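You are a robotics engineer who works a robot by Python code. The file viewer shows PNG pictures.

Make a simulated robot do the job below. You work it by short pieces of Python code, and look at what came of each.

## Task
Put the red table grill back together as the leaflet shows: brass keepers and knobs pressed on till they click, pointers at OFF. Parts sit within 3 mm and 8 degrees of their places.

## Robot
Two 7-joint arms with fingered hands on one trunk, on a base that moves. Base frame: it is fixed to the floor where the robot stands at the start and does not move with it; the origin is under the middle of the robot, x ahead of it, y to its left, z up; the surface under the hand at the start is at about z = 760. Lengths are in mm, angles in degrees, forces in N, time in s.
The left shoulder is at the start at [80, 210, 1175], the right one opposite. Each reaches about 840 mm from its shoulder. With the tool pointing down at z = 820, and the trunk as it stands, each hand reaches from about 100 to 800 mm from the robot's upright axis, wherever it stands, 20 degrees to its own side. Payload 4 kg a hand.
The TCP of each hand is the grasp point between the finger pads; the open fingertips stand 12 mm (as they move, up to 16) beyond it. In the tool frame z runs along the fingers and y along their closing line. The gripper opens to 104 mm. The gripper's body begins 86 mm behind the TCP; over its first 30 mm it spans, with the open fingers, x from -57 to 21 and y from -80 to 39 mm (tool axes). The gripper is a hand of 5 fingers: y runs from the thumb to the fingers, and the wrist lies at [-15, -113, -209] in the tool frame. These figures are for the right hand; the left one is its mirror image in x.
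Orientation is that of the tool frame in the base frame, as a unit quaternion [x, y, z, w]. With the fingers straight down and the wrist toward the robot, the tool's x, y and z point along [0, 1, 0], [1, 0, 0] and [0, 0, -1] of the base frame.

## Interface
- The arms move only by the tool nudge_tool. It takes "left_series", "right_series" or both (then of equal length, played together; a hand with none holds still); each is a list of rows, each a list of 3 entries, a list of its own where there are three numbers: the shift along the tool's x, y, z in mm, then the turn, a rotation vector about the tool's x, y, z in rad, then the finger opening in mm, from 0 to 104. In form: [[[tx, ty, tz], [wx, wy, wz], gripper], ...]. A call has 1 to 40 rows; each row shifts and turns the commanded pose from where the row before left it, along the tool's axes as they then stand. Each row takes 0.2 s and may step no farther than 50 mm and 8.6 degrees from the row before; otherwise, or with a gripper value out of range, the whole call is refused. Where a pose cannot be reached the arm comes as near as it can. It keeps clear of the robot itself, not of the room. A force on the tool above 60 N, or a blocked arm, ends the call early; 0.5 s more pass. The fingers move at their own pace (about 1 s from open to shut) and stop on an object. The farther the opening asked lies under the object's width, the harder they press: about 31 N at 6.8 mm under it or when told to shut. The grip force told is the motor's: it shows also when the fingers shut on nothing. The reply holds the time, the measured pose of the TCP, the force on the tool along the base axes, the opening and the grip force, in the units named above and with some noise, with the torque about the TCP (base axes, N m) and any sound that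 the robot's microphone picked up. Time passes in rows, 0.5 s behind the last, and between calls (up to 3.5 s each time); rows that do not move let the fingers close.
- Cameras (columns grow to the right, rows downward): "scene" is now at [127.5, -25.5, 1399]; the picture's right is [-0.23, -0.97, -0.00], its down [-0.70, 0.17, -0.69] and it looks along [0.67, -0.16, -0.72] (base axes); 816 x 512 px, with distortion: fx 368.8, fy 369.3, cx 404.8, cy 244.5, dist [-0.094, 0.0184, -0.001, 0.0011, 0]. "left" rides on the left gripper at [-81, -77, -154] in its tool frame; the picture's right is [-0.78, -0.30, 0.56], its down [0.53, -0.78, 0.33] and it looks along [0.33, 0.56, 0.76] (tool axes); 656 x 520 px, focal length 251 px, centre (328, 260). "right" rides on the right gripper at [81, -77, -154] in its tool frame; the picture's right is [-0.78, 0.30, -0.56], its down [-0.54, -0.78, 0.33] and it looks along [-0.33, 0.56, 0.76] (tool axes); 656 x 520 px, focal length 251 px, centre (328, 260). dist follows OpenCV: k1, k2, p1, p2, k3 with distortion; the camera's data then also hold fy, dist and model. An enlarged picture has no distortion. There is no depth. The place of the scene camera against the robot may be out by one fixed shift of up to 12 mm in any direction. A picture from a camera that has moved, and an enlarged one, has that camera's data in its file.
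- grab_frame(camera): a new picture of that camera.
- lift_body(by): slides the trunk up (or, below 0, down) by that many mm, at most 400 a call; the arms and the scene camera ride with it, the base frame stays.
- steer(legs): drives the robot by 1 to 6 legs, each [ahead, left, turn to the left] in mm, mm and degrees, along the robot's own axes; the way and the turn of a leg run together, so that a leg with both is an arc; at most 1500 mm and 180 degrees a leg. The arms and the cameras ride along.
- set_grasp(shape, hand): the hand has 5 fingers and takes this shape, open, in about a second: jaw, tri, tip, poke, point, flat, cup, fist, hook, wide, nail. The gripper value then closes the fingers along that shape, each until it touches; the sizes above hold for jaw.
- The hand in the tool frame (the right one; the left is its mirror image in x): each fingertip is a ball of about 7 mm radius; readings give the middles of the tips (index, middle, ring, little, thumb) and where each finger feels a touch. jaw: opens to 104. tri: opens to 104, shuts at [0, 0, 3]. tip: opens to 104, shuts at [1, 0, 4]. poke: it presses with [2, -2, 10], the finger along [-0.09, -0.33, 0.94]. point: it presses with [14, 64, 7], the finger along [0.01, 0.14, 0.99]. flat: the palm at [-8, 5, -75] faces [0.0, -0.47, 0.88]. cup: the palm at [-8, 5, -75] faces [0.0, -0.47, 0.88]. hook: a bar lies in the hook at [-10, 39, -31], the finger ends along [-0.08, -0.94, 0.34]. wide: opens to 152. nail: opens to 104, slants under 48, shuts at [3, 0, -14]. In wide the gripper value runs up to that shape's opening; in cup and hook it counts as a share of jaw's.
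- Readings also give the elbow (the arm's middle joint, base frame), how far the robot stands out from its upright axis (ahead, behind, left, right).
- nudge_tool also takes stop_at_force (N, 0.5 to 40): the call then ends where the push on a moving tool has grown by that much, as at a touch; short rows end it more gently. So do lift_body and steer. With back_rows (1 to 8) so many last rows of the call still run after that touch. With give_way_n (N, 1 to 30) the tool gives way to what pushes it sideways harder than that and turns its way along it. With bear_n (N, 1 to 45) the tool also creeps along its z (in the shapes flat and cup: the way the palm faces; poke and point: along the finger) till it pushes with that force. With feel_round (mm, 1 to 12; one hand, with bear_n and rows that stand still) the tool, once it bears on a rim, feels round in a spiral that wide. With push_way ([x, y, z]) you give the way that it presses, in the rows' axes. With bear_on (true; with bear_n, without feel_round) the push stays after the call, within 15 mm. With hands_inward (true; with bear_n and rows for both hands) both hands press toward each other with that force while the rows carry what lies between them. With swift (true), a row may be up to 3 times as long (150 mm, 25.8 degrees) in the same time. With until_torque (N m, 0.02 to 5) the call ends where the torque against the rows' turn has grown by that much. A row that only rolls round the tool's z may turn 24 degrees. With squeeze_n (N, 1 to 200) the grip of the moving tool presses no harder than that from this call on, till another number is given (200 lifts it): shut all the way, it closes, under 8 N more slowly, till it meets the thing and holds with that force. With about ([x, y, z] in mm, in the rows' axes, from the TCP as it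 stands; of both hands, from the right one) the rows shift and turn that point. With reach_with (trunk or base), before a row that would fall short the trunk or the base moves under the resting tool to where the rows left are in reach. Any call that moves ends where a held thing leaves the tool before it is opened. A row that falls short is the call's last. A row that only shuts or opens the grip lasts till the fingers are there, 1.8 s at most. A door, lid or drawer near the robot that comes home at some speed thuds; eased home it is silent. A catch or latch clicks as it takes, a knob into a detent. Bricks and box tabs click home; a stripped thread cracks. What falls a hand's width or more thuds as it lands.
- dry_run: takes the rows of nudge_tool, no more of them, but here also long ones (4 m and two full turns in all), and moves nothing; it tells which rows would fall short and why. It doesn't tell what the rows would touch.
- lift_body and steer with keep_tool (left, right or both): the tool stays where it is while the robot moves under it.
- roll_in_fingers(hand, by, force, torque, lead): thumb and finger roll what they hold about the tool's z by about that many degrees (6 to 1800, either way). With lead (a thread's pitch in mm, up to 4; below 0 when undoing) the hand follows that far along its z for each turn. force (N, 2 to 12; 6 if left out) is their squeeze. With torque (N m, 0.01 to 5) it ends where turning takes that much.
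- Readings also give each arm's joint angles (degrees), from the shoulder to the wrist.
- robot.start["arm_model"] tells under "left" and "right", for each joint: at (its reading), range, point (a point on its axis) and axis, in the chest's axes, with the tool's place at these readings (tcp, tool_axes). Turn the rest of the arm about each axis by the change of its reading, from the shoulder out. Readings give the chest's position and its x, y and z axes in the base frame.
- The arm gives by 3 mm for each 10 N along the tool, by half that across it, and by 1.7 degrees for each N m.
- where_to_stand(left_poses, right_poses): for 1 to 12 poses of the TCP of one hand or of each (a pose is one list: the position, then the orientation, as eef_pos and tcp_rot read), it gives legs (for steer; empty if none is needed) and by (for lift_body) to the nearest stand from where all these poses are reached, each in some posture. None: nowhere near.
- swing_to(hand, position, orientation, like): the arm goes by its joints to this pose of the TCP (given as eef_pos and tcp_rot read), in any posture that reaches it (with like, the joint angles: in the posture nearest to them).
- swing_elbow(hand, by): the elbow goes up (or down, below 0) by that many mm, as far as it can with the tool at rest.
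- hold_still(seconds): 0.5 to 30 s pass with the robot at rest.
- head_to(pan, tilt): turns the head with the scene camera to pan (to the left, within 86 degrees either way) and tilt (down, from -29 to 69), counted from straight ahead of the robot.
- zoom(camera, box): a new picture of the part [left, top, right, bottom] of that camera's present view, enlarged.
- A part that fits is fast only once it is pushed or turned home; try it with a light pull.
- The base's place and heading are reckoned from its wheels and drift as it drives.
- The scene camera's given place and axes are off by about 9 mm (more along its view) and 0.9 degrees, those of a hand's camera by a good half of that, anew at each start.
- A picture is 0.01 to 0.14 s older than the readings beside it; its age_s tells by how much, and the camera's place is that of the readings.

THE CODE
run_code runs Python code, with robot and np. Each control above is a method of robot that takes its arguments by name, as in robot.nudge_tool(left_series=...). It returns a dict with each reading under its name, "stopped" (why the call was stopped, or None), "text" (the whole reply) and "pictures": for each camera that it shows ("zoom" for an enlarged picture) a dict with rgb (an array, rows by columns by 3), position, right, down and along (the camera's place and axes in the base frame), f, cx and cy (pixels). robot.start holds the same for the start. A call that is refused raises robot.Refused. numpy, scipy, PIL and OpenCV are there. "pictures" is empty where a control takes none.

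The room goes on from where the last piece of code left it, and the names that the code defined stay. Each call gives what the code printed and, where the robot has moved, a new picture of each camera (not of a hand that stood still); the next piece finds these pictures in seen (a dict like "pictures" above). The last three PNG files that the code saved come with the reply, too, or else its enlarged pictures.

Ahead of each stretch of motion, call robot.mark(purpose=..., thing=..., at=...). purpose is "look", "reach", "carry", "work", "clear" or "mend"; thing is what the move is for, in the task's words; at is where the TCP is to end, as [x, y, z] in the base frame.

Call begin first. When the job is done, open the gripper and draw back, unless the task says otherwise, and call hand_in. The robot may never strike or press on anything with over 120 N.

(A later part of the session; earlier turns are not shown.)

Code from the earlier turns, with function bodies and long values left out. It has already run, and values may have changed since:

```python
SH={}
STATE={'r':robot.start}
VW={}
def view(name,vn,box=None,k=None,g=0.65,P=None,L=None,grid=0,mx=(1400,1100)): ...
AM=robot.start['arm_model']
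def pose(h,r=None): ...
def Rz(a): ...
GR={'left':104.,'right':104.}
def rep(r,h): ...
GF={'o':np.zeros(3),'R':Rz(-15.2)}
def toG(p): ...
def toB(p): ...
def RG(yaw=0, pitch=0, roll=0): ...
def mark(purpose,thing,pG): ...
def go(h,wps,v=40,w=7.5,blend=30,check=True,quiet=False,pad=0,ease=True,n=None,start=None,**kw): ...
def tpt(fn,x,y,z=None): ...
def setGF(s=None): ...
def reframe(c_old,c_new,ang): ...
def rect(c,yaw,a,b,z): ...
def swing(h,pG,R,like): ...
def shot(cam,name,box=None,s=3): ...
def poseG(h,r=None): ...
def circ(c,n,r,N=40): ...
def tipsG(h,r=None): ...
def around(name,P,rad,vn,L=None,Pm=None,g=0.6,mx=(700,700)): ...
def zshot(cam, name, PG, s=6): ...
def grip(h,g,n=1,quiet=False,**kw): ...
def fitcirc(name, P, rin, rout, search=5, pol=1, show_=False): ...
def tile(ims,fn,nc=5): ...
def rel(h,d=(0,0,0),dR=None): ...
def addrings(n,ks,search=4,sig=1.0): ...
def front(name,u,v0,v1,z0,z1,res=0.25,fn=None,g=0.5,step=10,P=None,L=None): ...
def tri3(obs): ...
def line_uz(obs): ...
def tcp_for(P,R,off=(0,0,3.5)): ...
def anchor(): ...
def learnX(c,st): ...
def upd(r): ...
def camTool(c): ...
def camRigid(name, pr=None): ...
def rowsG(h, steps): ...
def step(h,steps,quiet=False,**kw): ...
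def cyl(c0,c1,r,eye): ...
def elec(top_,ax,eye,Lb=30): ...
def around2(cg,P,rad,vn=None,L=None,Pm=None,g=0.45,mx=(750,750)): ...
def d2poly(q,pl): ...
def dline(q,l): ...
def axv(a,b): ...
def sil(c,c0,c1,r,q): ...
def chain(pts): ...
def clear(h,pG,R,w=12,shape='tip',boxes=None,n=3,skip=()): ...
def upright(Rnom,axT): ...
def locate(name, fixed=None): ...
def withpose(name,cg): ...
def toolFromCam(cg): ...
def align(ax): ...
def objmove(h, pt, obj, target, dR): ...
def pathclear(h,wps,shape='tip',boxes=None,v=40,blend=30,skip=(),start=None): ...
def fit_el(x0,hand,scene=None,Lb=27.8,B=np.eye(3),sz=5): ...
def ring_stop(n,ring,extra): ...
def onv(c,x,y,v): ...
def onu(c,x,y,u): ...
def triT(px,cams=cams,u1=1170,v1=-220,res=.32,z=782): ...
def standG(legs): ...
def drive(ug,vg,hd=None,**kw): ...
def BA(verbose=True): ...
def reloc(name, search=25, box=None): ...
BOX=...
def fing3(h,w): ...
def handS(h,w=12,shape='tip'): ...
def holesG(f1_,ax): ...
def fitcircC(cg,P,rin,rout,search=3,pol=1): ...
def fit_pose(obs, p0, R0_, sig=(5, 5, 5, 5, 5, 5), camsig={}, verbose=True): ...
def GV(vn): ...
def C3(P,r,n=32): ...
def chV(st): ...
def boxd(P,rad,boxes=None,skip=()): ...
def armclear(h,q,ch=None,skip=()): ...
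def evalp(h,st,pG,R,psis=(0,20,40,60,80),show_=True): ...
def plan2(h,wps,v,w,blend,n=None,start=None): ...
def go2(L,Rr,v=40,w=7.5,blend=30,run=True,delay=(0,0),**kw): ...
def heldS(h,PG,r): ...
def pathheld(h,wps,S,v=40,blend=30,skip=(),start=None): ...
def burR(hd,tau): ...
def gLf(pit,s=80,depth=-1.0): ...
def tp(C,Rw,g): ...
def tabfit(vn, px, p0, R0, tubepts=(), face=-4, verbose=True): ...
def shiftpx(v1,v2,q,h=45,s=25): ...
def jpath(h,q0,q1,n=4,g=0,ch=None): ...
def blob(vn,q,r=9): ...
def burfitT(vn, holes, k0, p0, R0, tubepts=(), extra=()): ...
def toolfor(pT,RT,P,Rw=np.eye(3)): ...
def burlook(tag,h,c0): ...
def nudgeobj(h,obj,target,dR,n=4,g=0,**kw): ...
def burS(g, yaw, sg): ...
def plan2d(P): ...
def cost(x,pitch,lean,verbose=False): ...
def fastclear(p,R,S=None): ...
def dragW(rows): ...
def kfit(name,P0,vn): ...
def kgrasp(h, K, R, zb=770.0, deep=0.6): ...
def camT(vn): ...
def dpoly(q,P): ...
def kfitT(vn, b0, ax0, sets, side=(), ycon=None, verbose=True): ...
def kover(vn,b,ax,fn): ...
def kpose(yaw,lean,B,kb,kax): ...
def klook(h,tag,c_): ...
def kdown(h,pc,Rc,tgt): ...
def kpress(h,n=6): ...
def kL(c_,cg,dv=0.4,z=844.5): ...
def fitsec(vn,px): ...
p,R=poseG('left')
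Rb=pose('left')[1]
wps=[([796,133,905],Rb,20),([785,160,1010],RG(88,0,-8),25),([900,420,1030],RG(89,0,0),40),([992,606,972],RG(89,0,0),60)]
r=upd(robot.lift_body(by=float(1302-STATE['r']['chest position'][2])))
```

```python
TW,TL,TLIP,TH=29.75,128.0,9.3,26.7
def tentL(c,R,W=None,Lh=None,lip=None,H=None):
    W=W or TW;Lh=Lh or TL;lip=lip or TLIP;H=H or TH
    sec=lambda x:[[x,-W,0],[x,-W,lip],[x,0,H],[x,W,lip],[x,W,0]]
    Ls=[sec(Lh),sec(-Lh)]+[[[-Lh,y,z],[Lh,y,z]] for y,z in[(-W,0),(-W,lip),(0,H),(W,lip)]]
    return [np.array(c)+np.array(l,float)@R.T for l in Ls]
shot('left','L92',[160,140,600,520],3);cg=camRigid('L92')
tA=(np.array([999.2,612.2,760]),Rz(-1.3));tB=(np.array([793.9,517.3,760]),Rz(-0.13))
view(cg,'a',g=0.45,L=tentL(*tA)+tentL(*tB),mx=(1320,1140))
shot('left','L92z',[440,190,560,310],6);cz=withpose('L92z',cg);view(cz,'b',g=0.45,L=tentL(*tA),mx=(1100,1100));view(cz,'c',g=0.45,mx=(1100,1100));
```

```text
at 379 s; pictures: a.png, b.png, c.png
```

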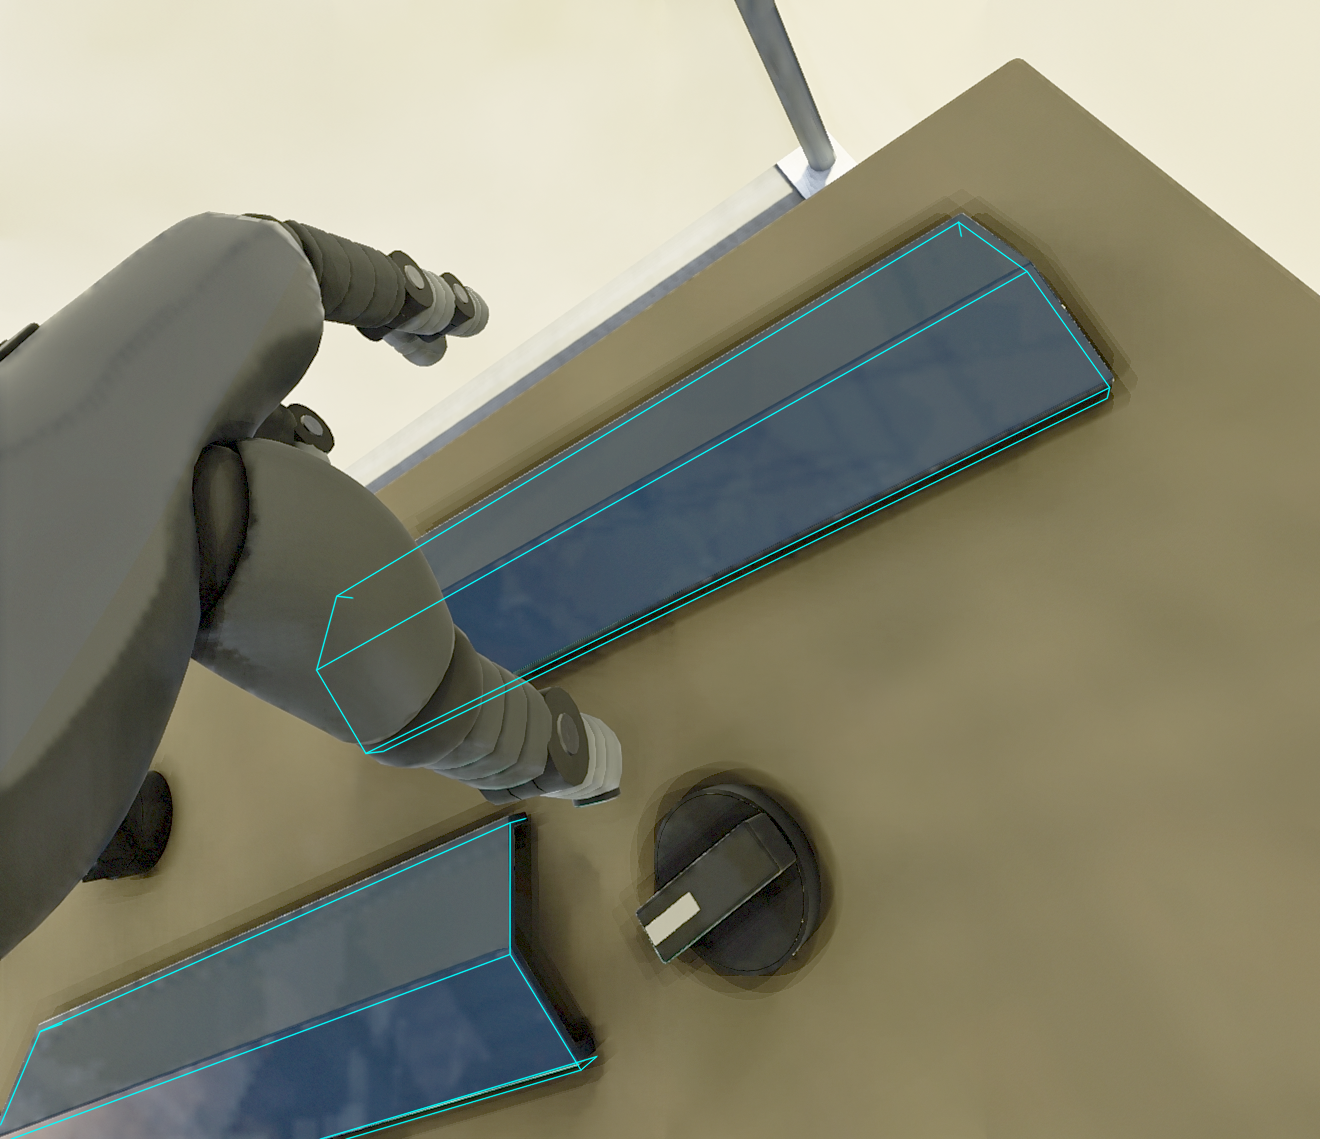

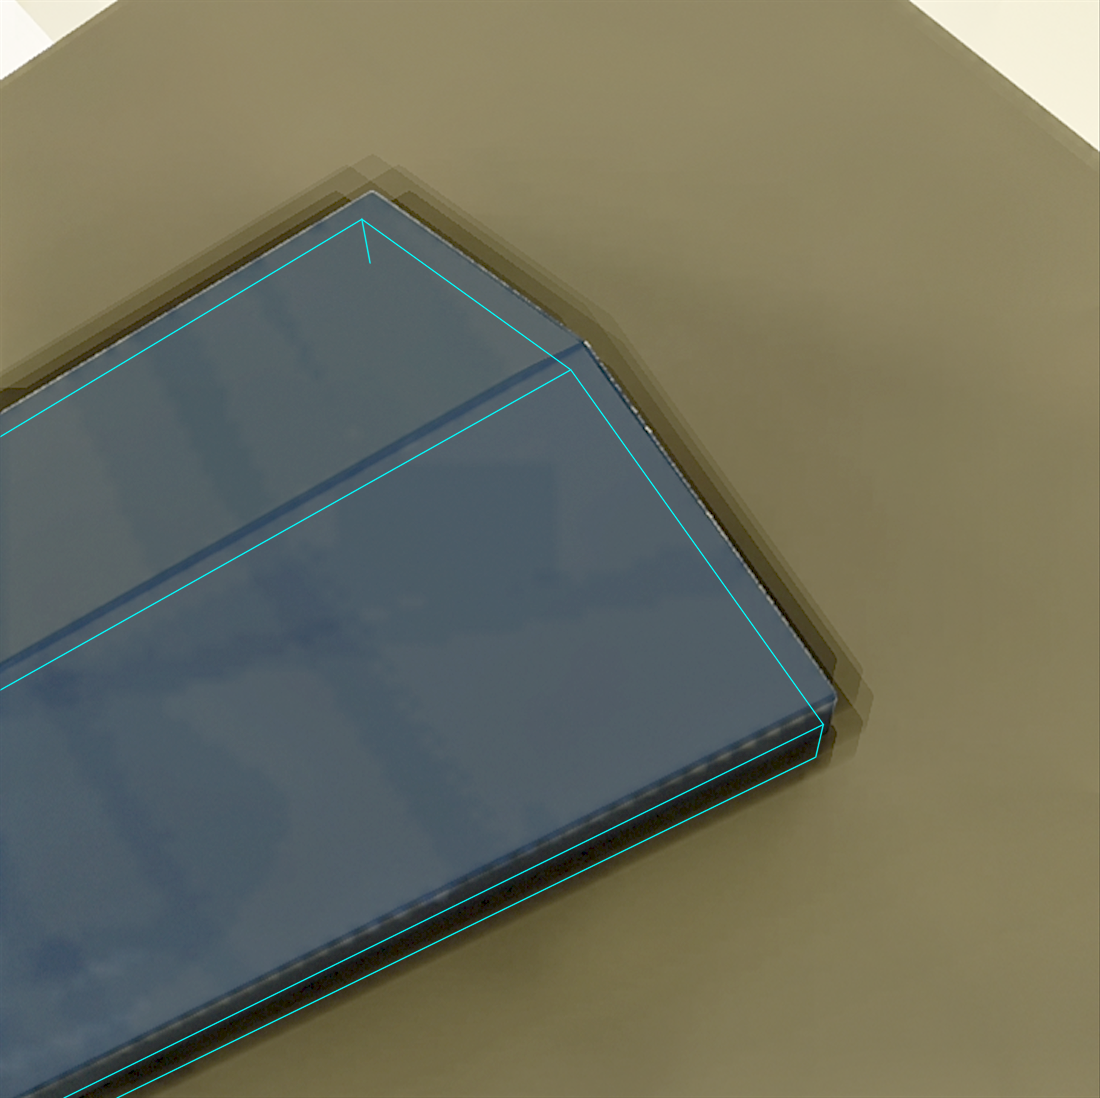

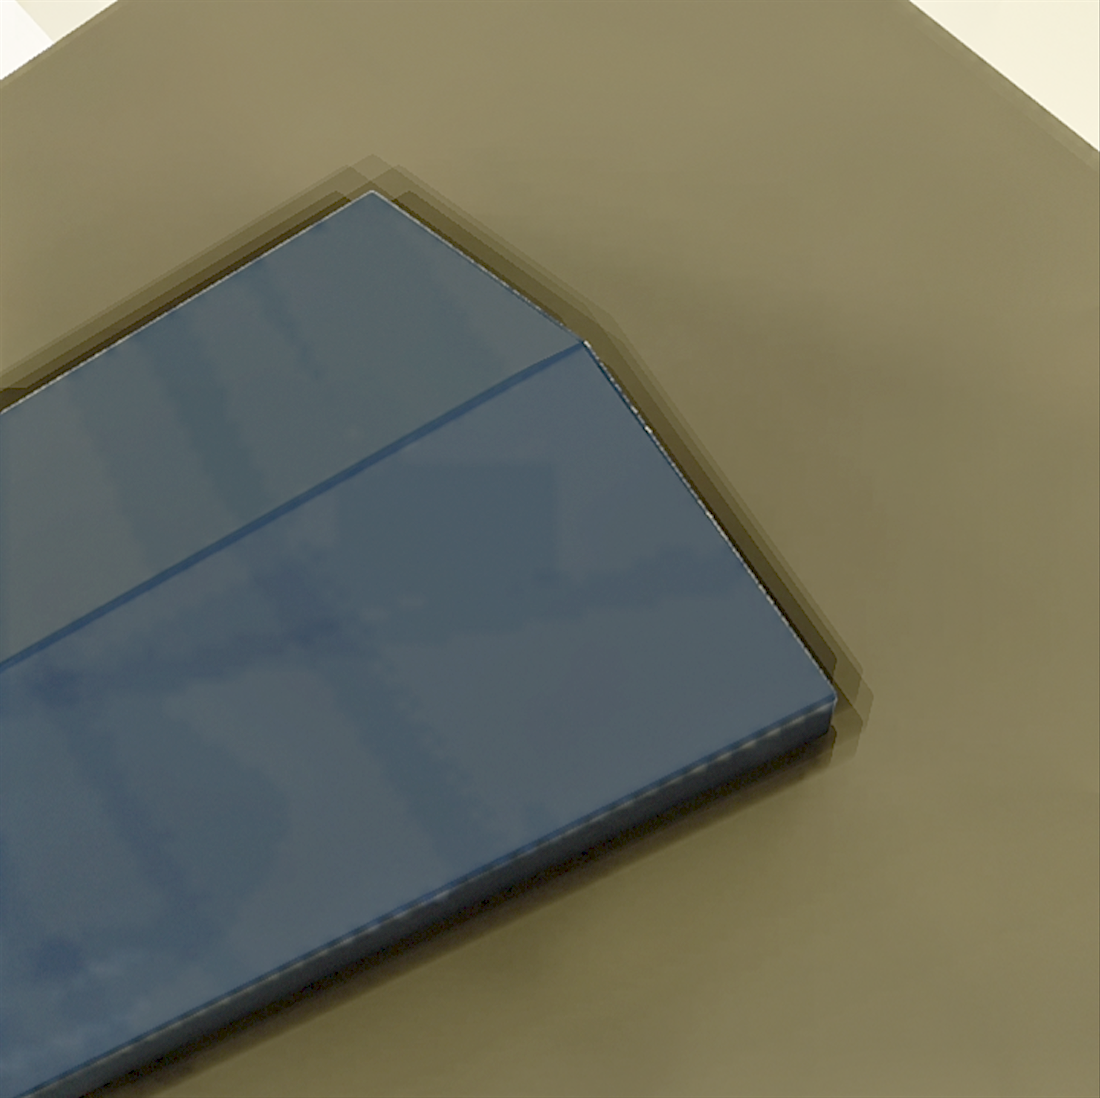

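```python
def tentfit(obs,p0,R0,sig=(5,5,0.3,0.1,0.1,3)):
    return fit_pose(obs,p0,R0,sig=sig)
A_,C_=VW['a'],VW['c']
ln=lambda y,z:[[-TL,y,z],[TL,y,z]]
obs=[(C_,[TL,TW,TLIP],(372,191),.3,0),(C_,[TL,0,TH],(587,343),.3,0),(C_,[TL,-TW,TLIP],(835,698),.3,0),(C_,[TL,-TW,0],(828,733),.3,0),
(C_,ln(TW,TLIP),(0,412),.3,0),(C_,ln(0,TH),(0,667),.3,0),(C_,ln(-TW,TLIP),(0,1097),.3,0),(A_,ln(0,TH),(443,591),.4,0),(A_,ln(TW,TLIP),(415,537),.4,0),(A_,ln(-TW,TLIP),(513,669),.4,0)]
pA,RA=tentfit(obs,*tA,sig=(5,5,1.5,0.2,0.2,3))
view(cg,'a',g=0.45,L=tentL(pA,RA),mx=(1320,1140));view(cz,'b',g=0.45,L=tentL(pA,RA),mx=(1100,1100))
VW['kn2']=dict(VW['a'])
print(poseG('left'))
```

```text
pose [1001.18  614.55  761.03] ypr [-1.85  0.    0.1 ] sd [0.31 0.41 1.04 0.22 0.19 0.13] camshift [] maxres 2.4
(array([992.96, 606.09, 842.7 ]), array([[-1.  ,  0.02, -0.  ],
       [ 0.02,  1.  , -0.  ],
       [ 0.  , -0.  , -1.  ]]))
at 379 s; pictures: a.png, b.png
```

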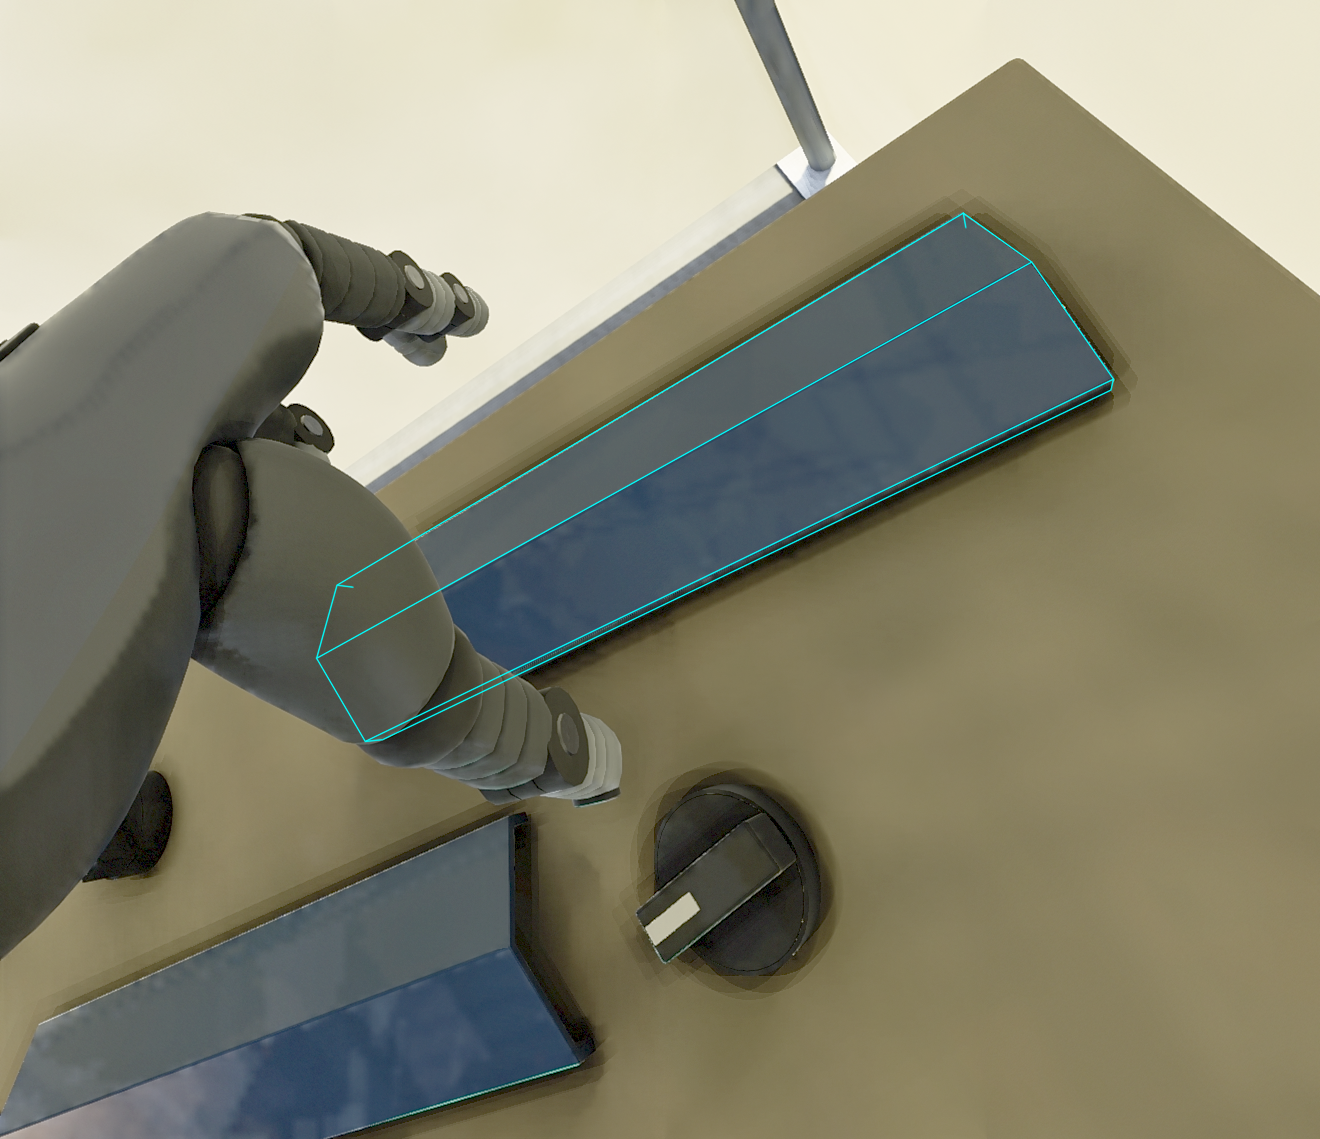

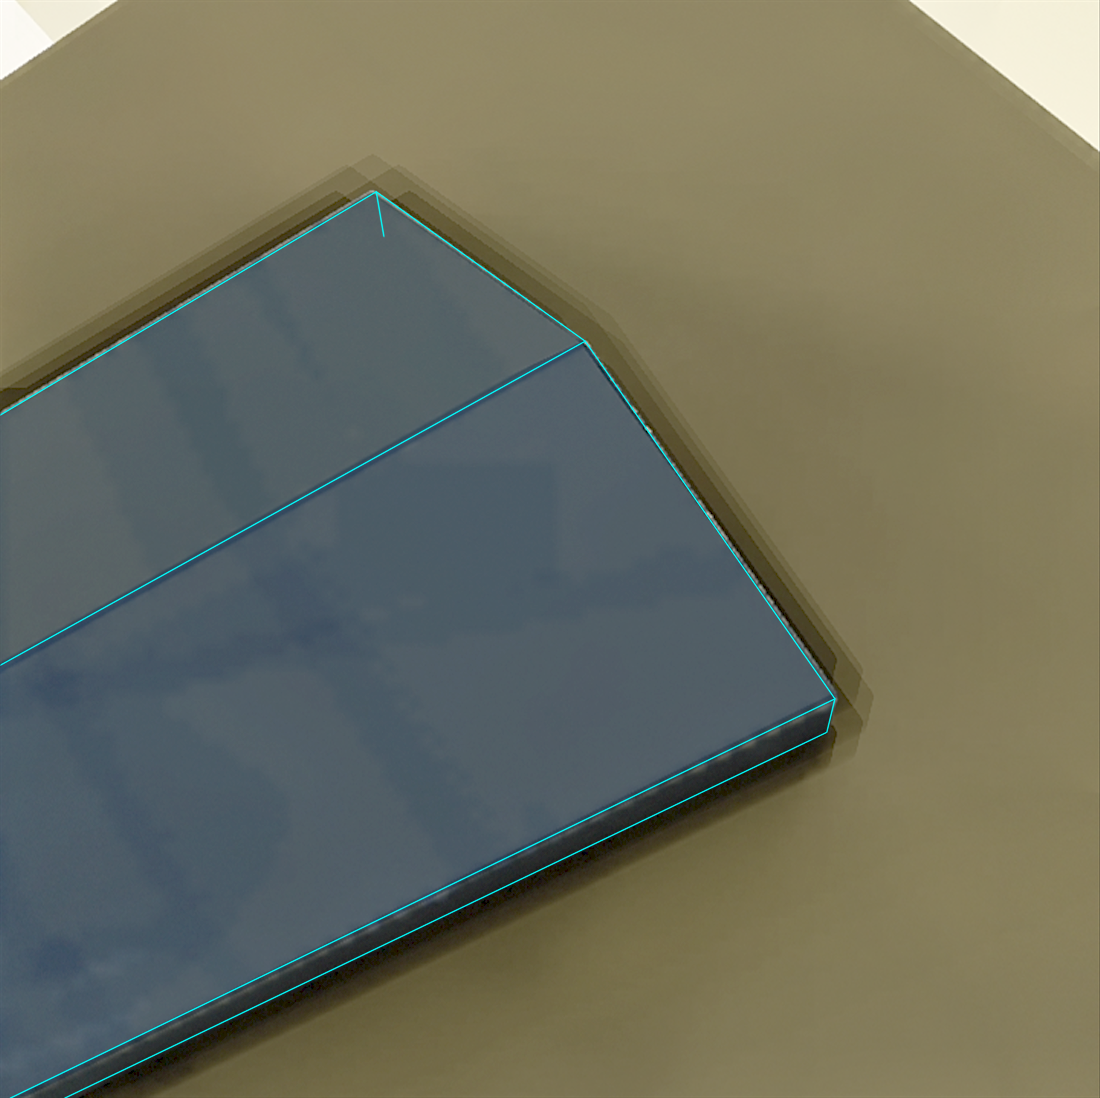

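```python
r=go('left',[([1001.2,614.5,812],RG(88.15,0,0),82),([1001.2,614.5,780],RG(88.15,0,0),74)],v=16,blend=10,pad=1)
print(r['left_fingertips']);print(tipsG('left'))
shot('left','L93',[200,160,640,520],3);cg=camRigid('L93');view(cg,'a',g=0.45,L=tentL(pA,RA),mx=(1320,1140));
```

```text
left t 383.5 stop: None | tcp [1001.63  613.57  778.5 ] F [-0.3, 0.0, 0.3] T [-0.01, 0.0, 0.01] w 71.2 gf 0.1 elbow [ 731.95  355.36 1082.6 ] q [7.5, 46.0, 43.5, 28.7, -71.2, -55.2, 79.2]
   extra {"left joints allow a turn about the tool's z of": [110.0, -10.0]}
[[-8.7, 45.3, 4.0], [9.5, 41.7, 3.4], [25.2, -7.1, -55.3], [36.0, -8.1, -62.1], [0.3, -40.3, 2.4]]
[[1011.68  658.59  774.5 ]
 [ 993.38  655.54  775.1 ]
 [ 976.23  607.23  833.8 ]
 [ 965.4   606.55  840.6 ]
 [1000.13  573.3   776.1 ]]
at 383 s; pictures: scene, left, a.png
```

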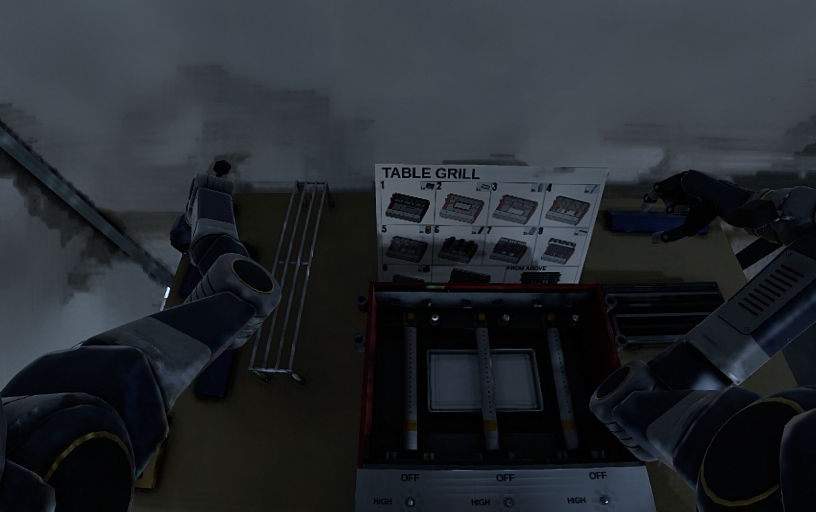

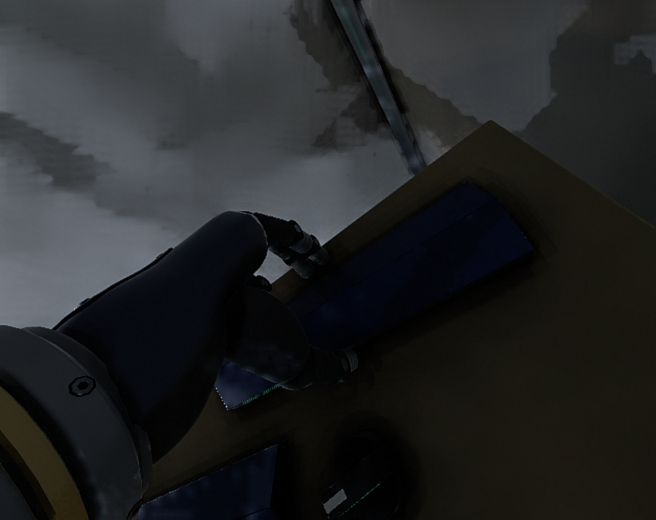

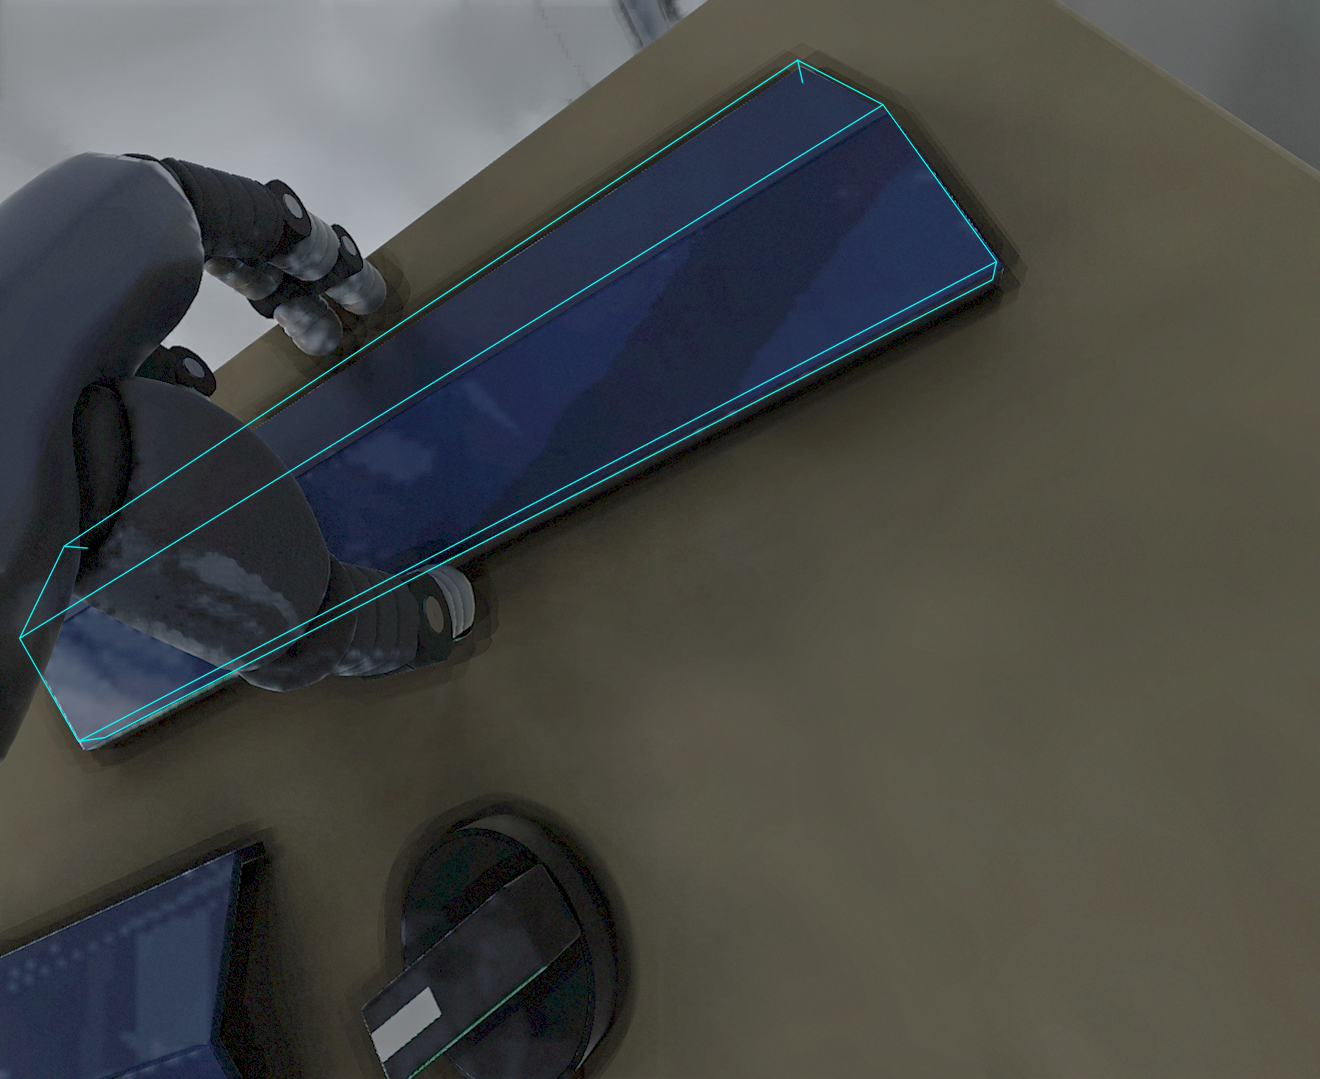

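```python
shot('left','L93k',[300,410,420,520],6)
Q=GF['R'].T
dR=Q@RG(88.15,1,0)@RG(88.15,0,0).T@GF['R']
r=step('left',[((0,-0.5,-3),dR,74)]+[((0,0,-1.5),None,74)]*6,stop_at_force=3)
print(tipsG('left'),r.get('left_touch'))
```

```text
left t 385.3 stop: stopped in row 7 (left hand): the force on the tool changed by as much as was asked; the commanded pose now lies on the row's line, as far along as the tool got | tcp [1002.53  614.1   772.4 ] F [0.1, 0.5, 1.0] T [0.0, 0.0, -0.01] w 74.5 gf 0.0 elbow [ 731.93  362.98 1083.2 ] q [8.7, 46.3, 41.9, 25.4, -73.1, -54.4, 82.7]
   extra {"left joints allow a turn about the tool's z of": [110.0, -10.0], 'stopped in row 7 (left hand)': "the force on the tool changed by as much as was asked; the commanded pose now lies on the row's line, as far along as the tool got"}
[[1013.7   656.93  769.02]
 [ 995.54  658.41  769.21]
 [ 977.08  606.51  827.02]
 [ 966.15  606.14  834.29]
 [1000.51  569.3   768.46]] None
at 385 s; pictures: scene, left, 1214_zoom.png, 1215_zoom.png, 1216_zoom.png
```

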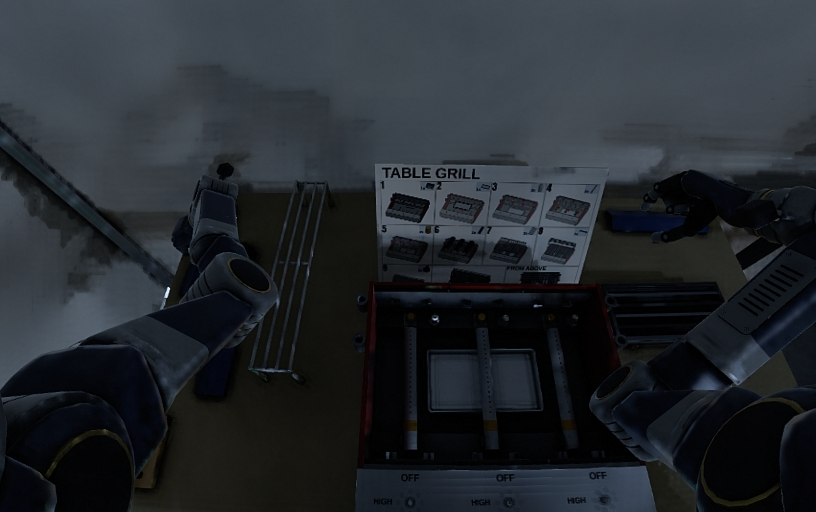

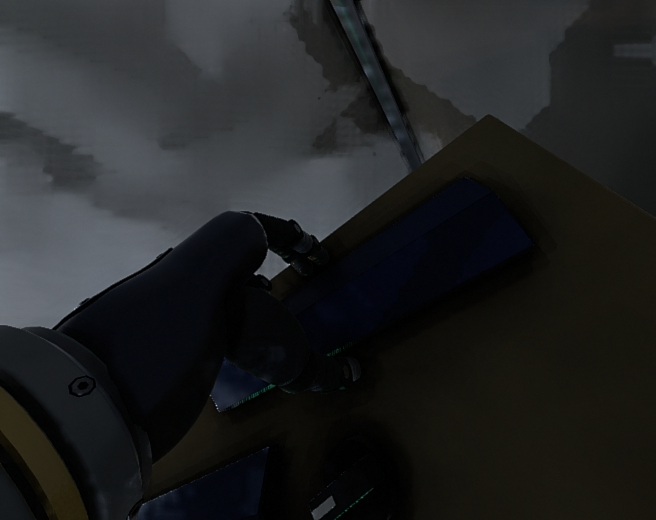

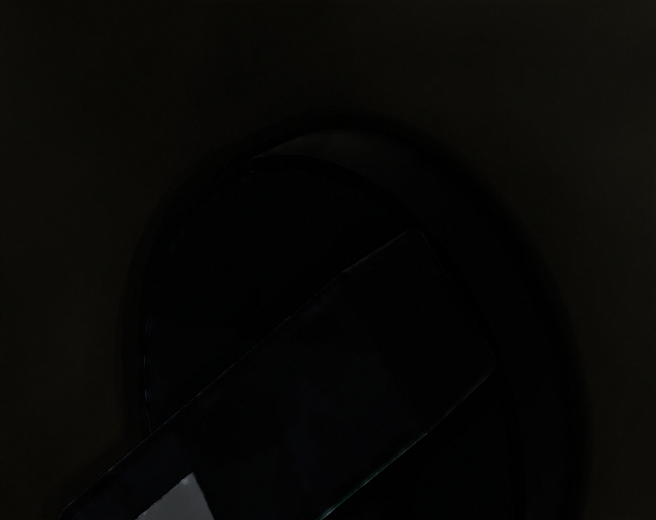

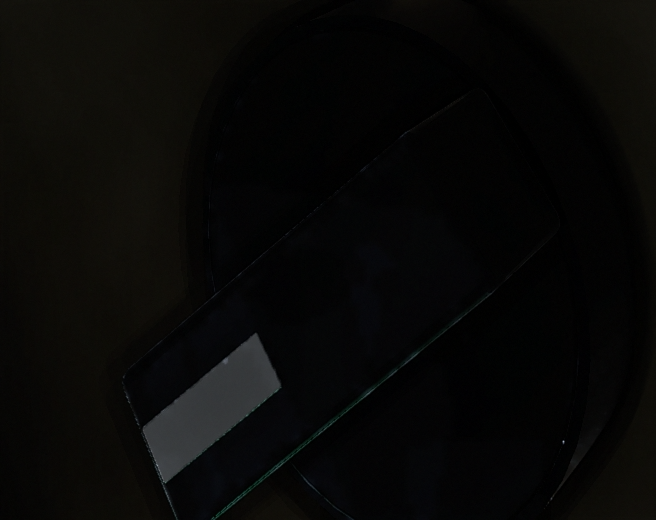

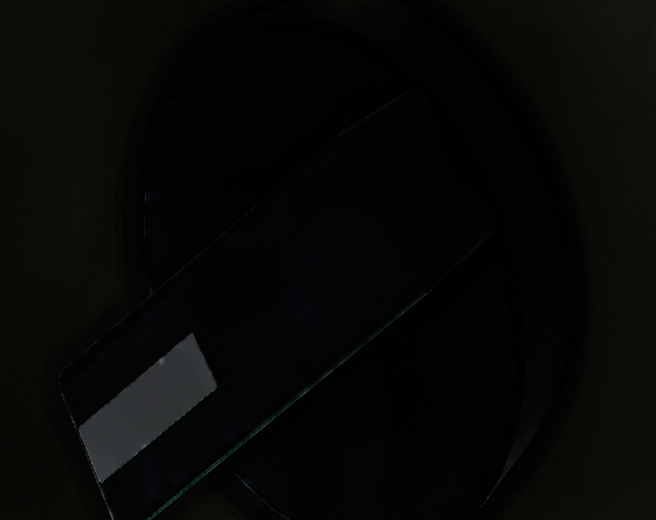

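```python
r=step('left',[((0,0,-1.2),None,68),((0,0,-1.0),None,0),((0,0,0),None,0),((0,0,0),None,0),((0,0,0),None,0)],squeeze_n=10)
print(r['left_fingertips'],r.get('left_touch'));print(tipsG('left'))
shot('left','L94',[200,160,640,520],3);cg=camRigid('L94');view(cg,'a',g=0.45,L=tentL(pA+[0,-1.3,-1],RA),mx=(1320,1140));
```

```text
left t 386.8 stop: None | tcp [1002.24  614.03  772.4 ] F [-1.0, -0.7, 6.2] T [-0.23, 0.02, 0.01] w 54.5 gf 10.5 elbow [ 731.93  362.98 1083.2 ] q [8.8, 46.4, 41.9, 25.3, -73.0, -54.2, 82.6]
   extra {'left_mean force': [-0.65, -1.13, 5.07], 'left_touch': [[-9.0, 30.1, 4.2], [9.1, 29.9, 2.8], None, None, [-2.0, -34.2, 6.2]], 'right_mean force': [0.02, 0.03, 0.1], "left joints allow a turn about the tool's z of": [110.0, -10.0]}
[[-8.9, 34.6, 3.2], [7.8, 35.0, 3.9], [25.6, -7.4, -63.7], [36.7, -6.1, -68.7], [-0.8, -35.9, 2.9]] [[-9.0, 30.1, 4.2], [9.1, 29.9, 2.8], None, None, [-2.0, -34.2, 6.2]]
[[1012.25  648.37  769.74]
 [ 995.57  649.31  768.98]
 [ 976.13  606.52  835.88]
 [ 965.05  608.1   840.85]
 [1001.91  578.17  768.98]]
at 387 s; pictures: scene, left, a.png
```

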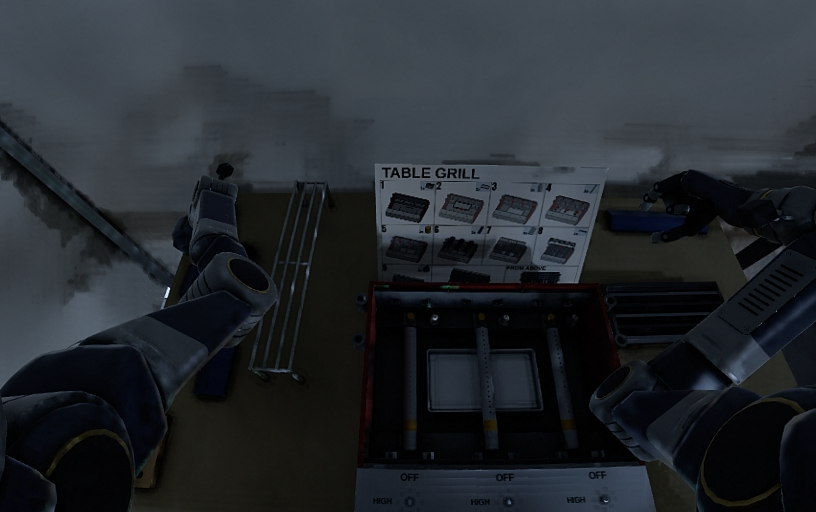

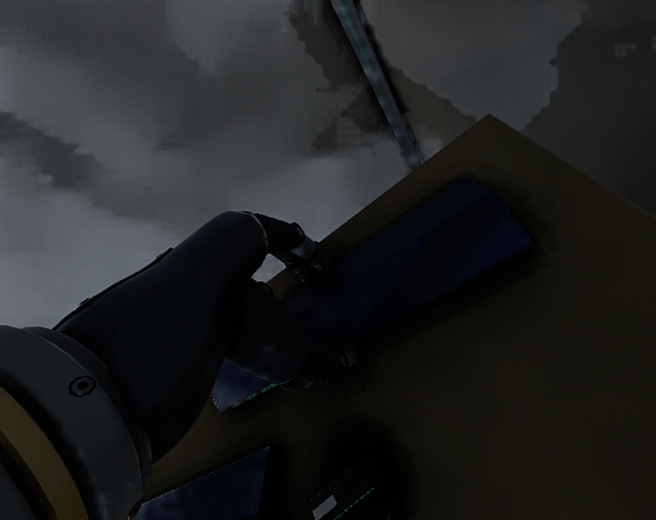

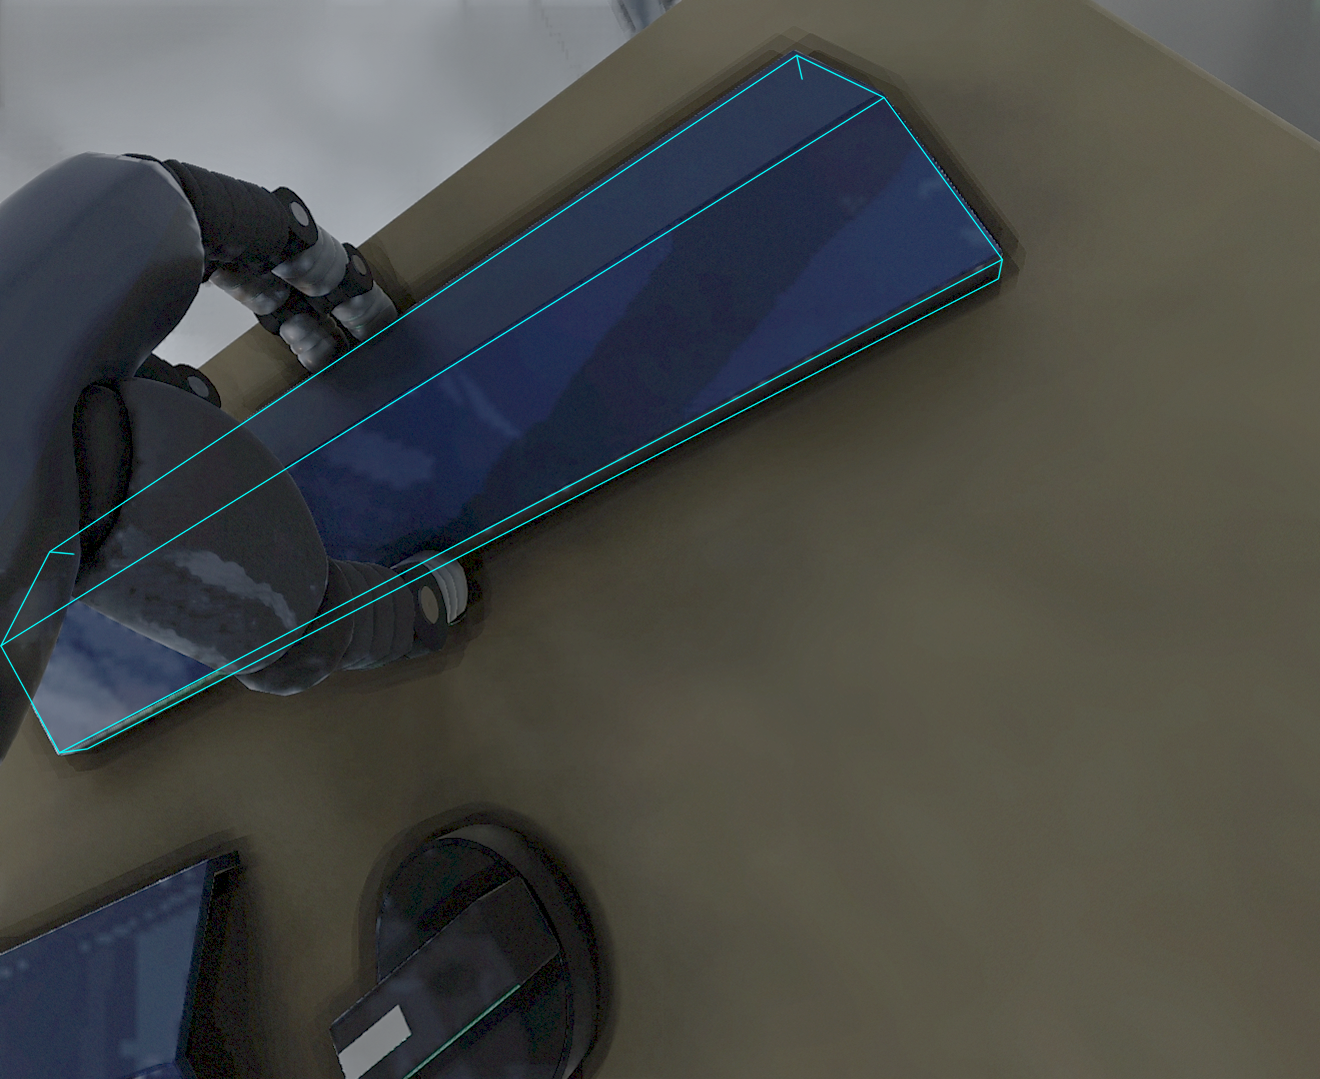

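```python
mark('carry','heat tent',[698,130,889])
r=step('left',[((0,0,2),None,0),((0,0,3),None,0),((0,0,5),None,0),((0,0,5),None,0),((0,0,0),None,0),((0,0,0),None,0)])
print(r['left_fingertips'],r.get('left_touch'))
shot('left','L95',[200,160,640,520],3);cg=camRigid('L95')
p94,R94=pose('left',SH['L94']['state']);p94=toG(p94);R94=Q@R94
tT=(R94.T@(pA+[0,-1.0,-0.7]-p94),R94.T@RA);print(tT)
p,R=poseG('left');view(cg,'a',g=0.45,L=tentL(p+R@tT[0],R@tT[1]),mx=(1320,1140));
```

```text
left t 388.1 stop: None | tcp [1002.47  612.65  784.5 ] F [0.2, -1.1, -1.8] T [-0.02, 0.0, 0.0] w 54.3 gf 9.2 elbow [ 728.36  349.44 1079.3 ] q [6.4, 45.3, 42.8, 30.6, -71.0, -56.1, 79.3]
   extra {'left_mean force': [-0.26, -0.05, -1.29], 'left_touch': [[-9.3, 30.1, 4.3], [7.5, 30.6, 2.8], None, None, [0.0, -30.3, 2.0]], 'right_mean force': [0.03, 0.02, -0.36], "left joints allow a turn about the tool's z of": [120.0, -10.0]}
[[-8.9, 34.6, 3.2], [7.8, 35.0, 3.9], [24.6, -4.3, -65.1], [37.0, -5.6, -70.1], [-0.8, -35.9, 2.9]] [[-9.3, 30.1, 4.3], [7.5, 30.6, 2.8], None, None, [0.0, -30.3, 2.0]]
(array([ 1.08, -0.69, 12.06]), array([[-1.  , -0.  , -0.  ],
       [-0.  ,  1.  ,  0.01],
       [ 0.  ,  0.01, -1.  ]]))
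at 388 s; pictures: scene, left, a.png
```

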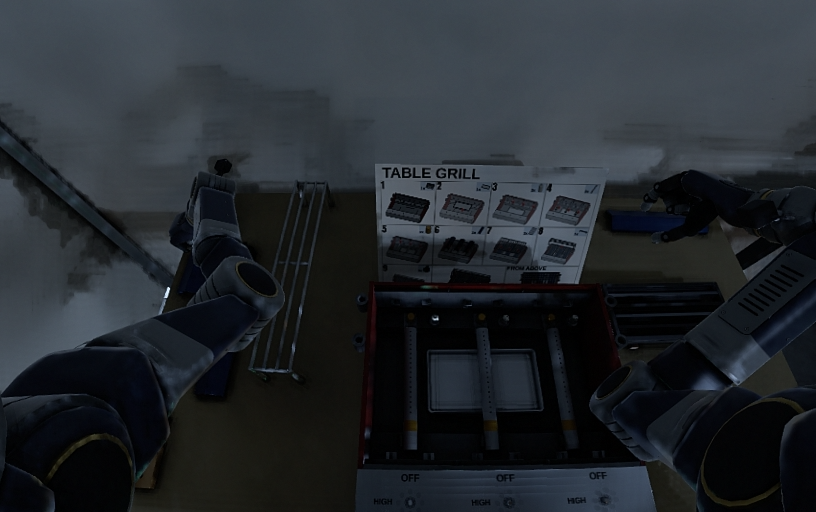

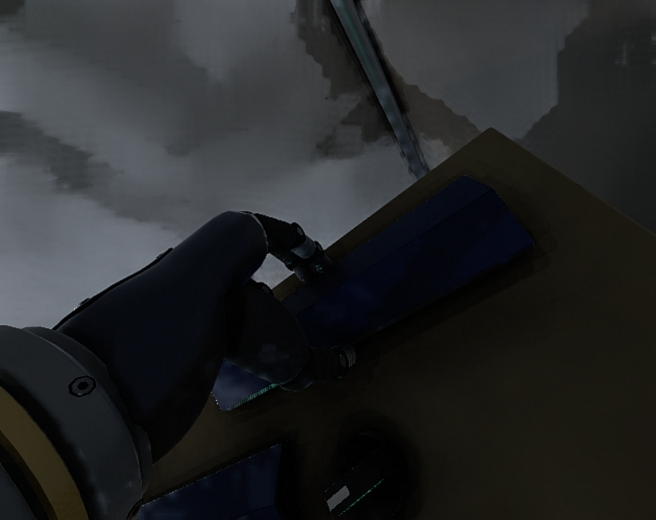

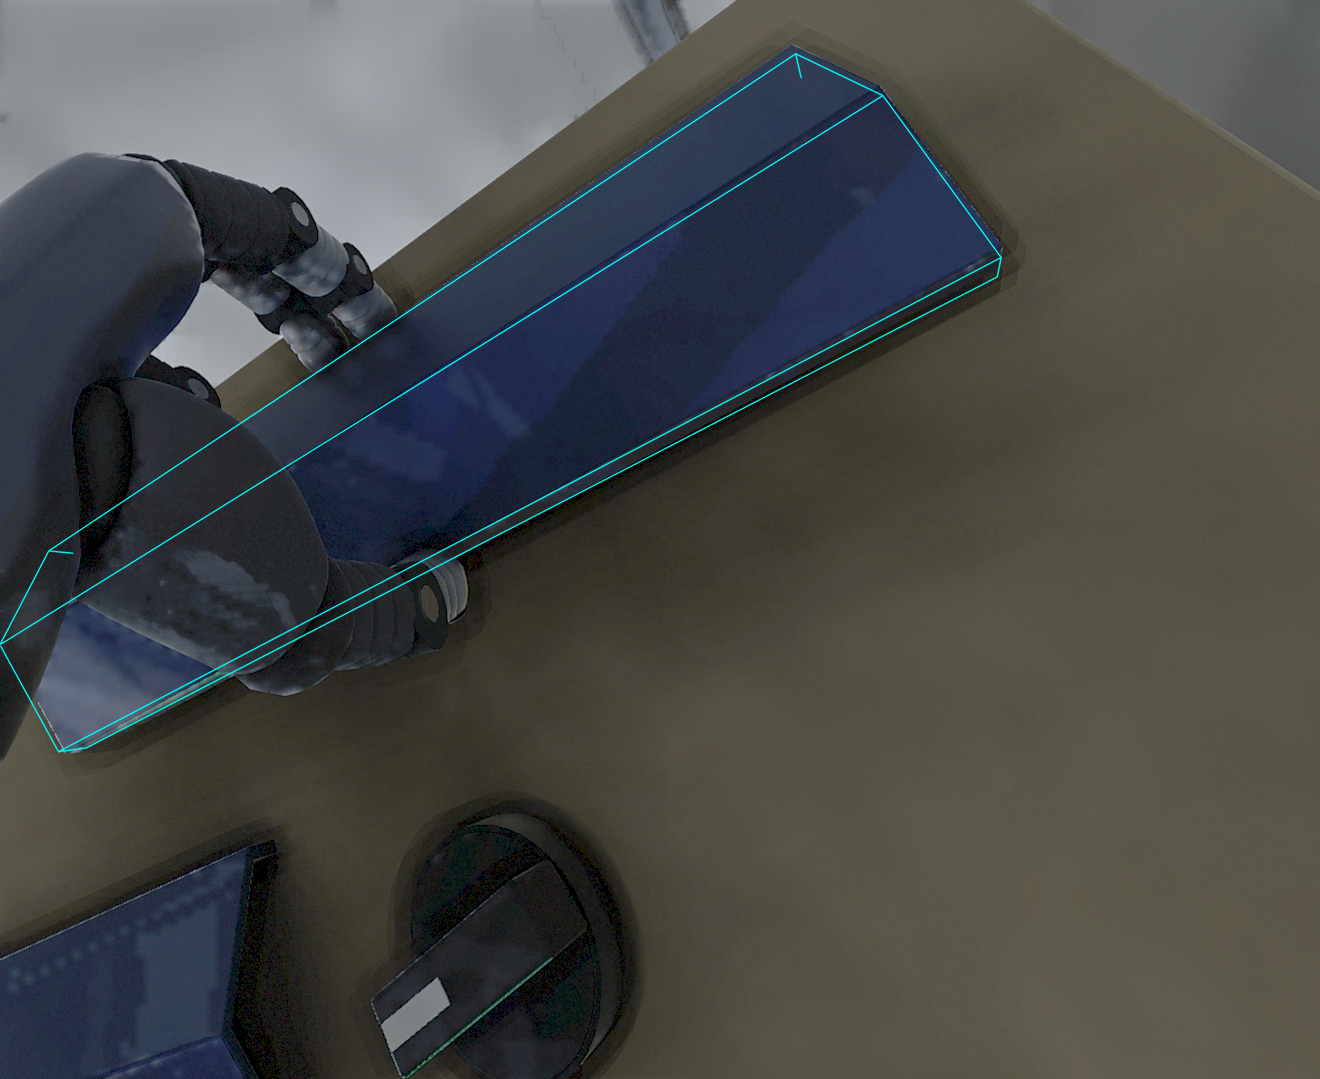

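```python
tS=np.array([[x,y,z,r_] for x in np.linspace(-126,126,22) for y,z,r_ in[(-27,9,3),(27,9,3),(0,-10,4)]])
wps=[([985,595,880],RG(85,1,0),0),([860,450,965],RG(10,1,0),0),([725,230,968],RG(-72,1,0),0),([698,130,952],RG(-90,1,0),0)]
print(pathheld('left',wps,tS,blend=50),pathclear('left',wps,'tri',blend=50))
rows=plan2('left',wps,28,6,50);print(len(rows));print(robot.dry_run(left_series=rows)['text'])
for psi in [(-40,-20,0,20,40)]:
    evalp('left',None,[698,130,952],RG(-90,1,0),psi);evalp('left',None,[698,130,889],RG(-90,1,0),psi)
```

```text
((14.3, 'front'), [698.0, 130.0, 952.0]) ((17.7, 'table', [0.0, -11.0, 3.0]), [1002.0, 612.0, 789.0])
36
every row is in reach
left fingertips at the last pose, as now bent (base frame): [[684.0, -176.0, 949.0], [700.0, -180.0, 949.0], [726.0, -144.0, 1017.0], [738.0, -147.0, 1023.0], [709.0, -109.0, 949.0]]
   psi -40 q [  64.  -34.  -71.  123.    6. -108.  -85.] err 0.0 margin 7(j6) arm (79.5, 'front') E [ 435.  198. 1056.]
   psi -20 q [  50.  -18.  -67.  123.   21. -104.  -68.] err 0.0 margin 11(j6) arm (66.3, 'front') E [ 450.  283. 1017.]
   psi 0 q [-30.  -5.   2. 123.  33. -96. -52.] err 0.0 margin 19(j6) arm (122.6, 'front') E [ 487.  369. 1004.]
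   psi 20 q [-106.  -18.   68.  123.   43.  -85.  -38.] err 0.0 margin 1(j1) arm (163.9, 'wallL') E [ 539.  447. 1017.]
   psi 40 q [  60.   35. -109.  123.   50.  -72.  -26.] err 0.0 margin 24(j4) arm (179.0, 'sock738_1') E [ 601.  507. 1057.]
   psi -40 q [ 55. -33. -58. 114.  11. -96. -91.] err 0.0 margin 19(j6) arm (80.2, 'front') E [ 417.  215. 1054.]
   psi -20 q [ 32. -19. -48. 114.  23. -92. -75.] err 0.0 margin 23(j6) arm (82.7, 'front') E [ 426.  300. 1022.]
   psi 0 q [-29. -11.   1. 114.  33. -84. -60.] err 0.0 margin 31(j6) arm (116.3, 'wallL') E [ 459.  384. 1010.]
   psi 20 q [-89. -19.  48. 114.  41. -73. -46.] err 0.0 margin 18(j1) arm (123.4, 'sock738_1') E [ 512.  458. 1022.]
   psi 40 q [  68.   33. -122.  114.   47.  -62.  -33.] err 0.0 margin 25(j3) arm (124.9, 'sock738_1') E [ 577.  512. 1054.]
at 388 s; pictures: scene
```

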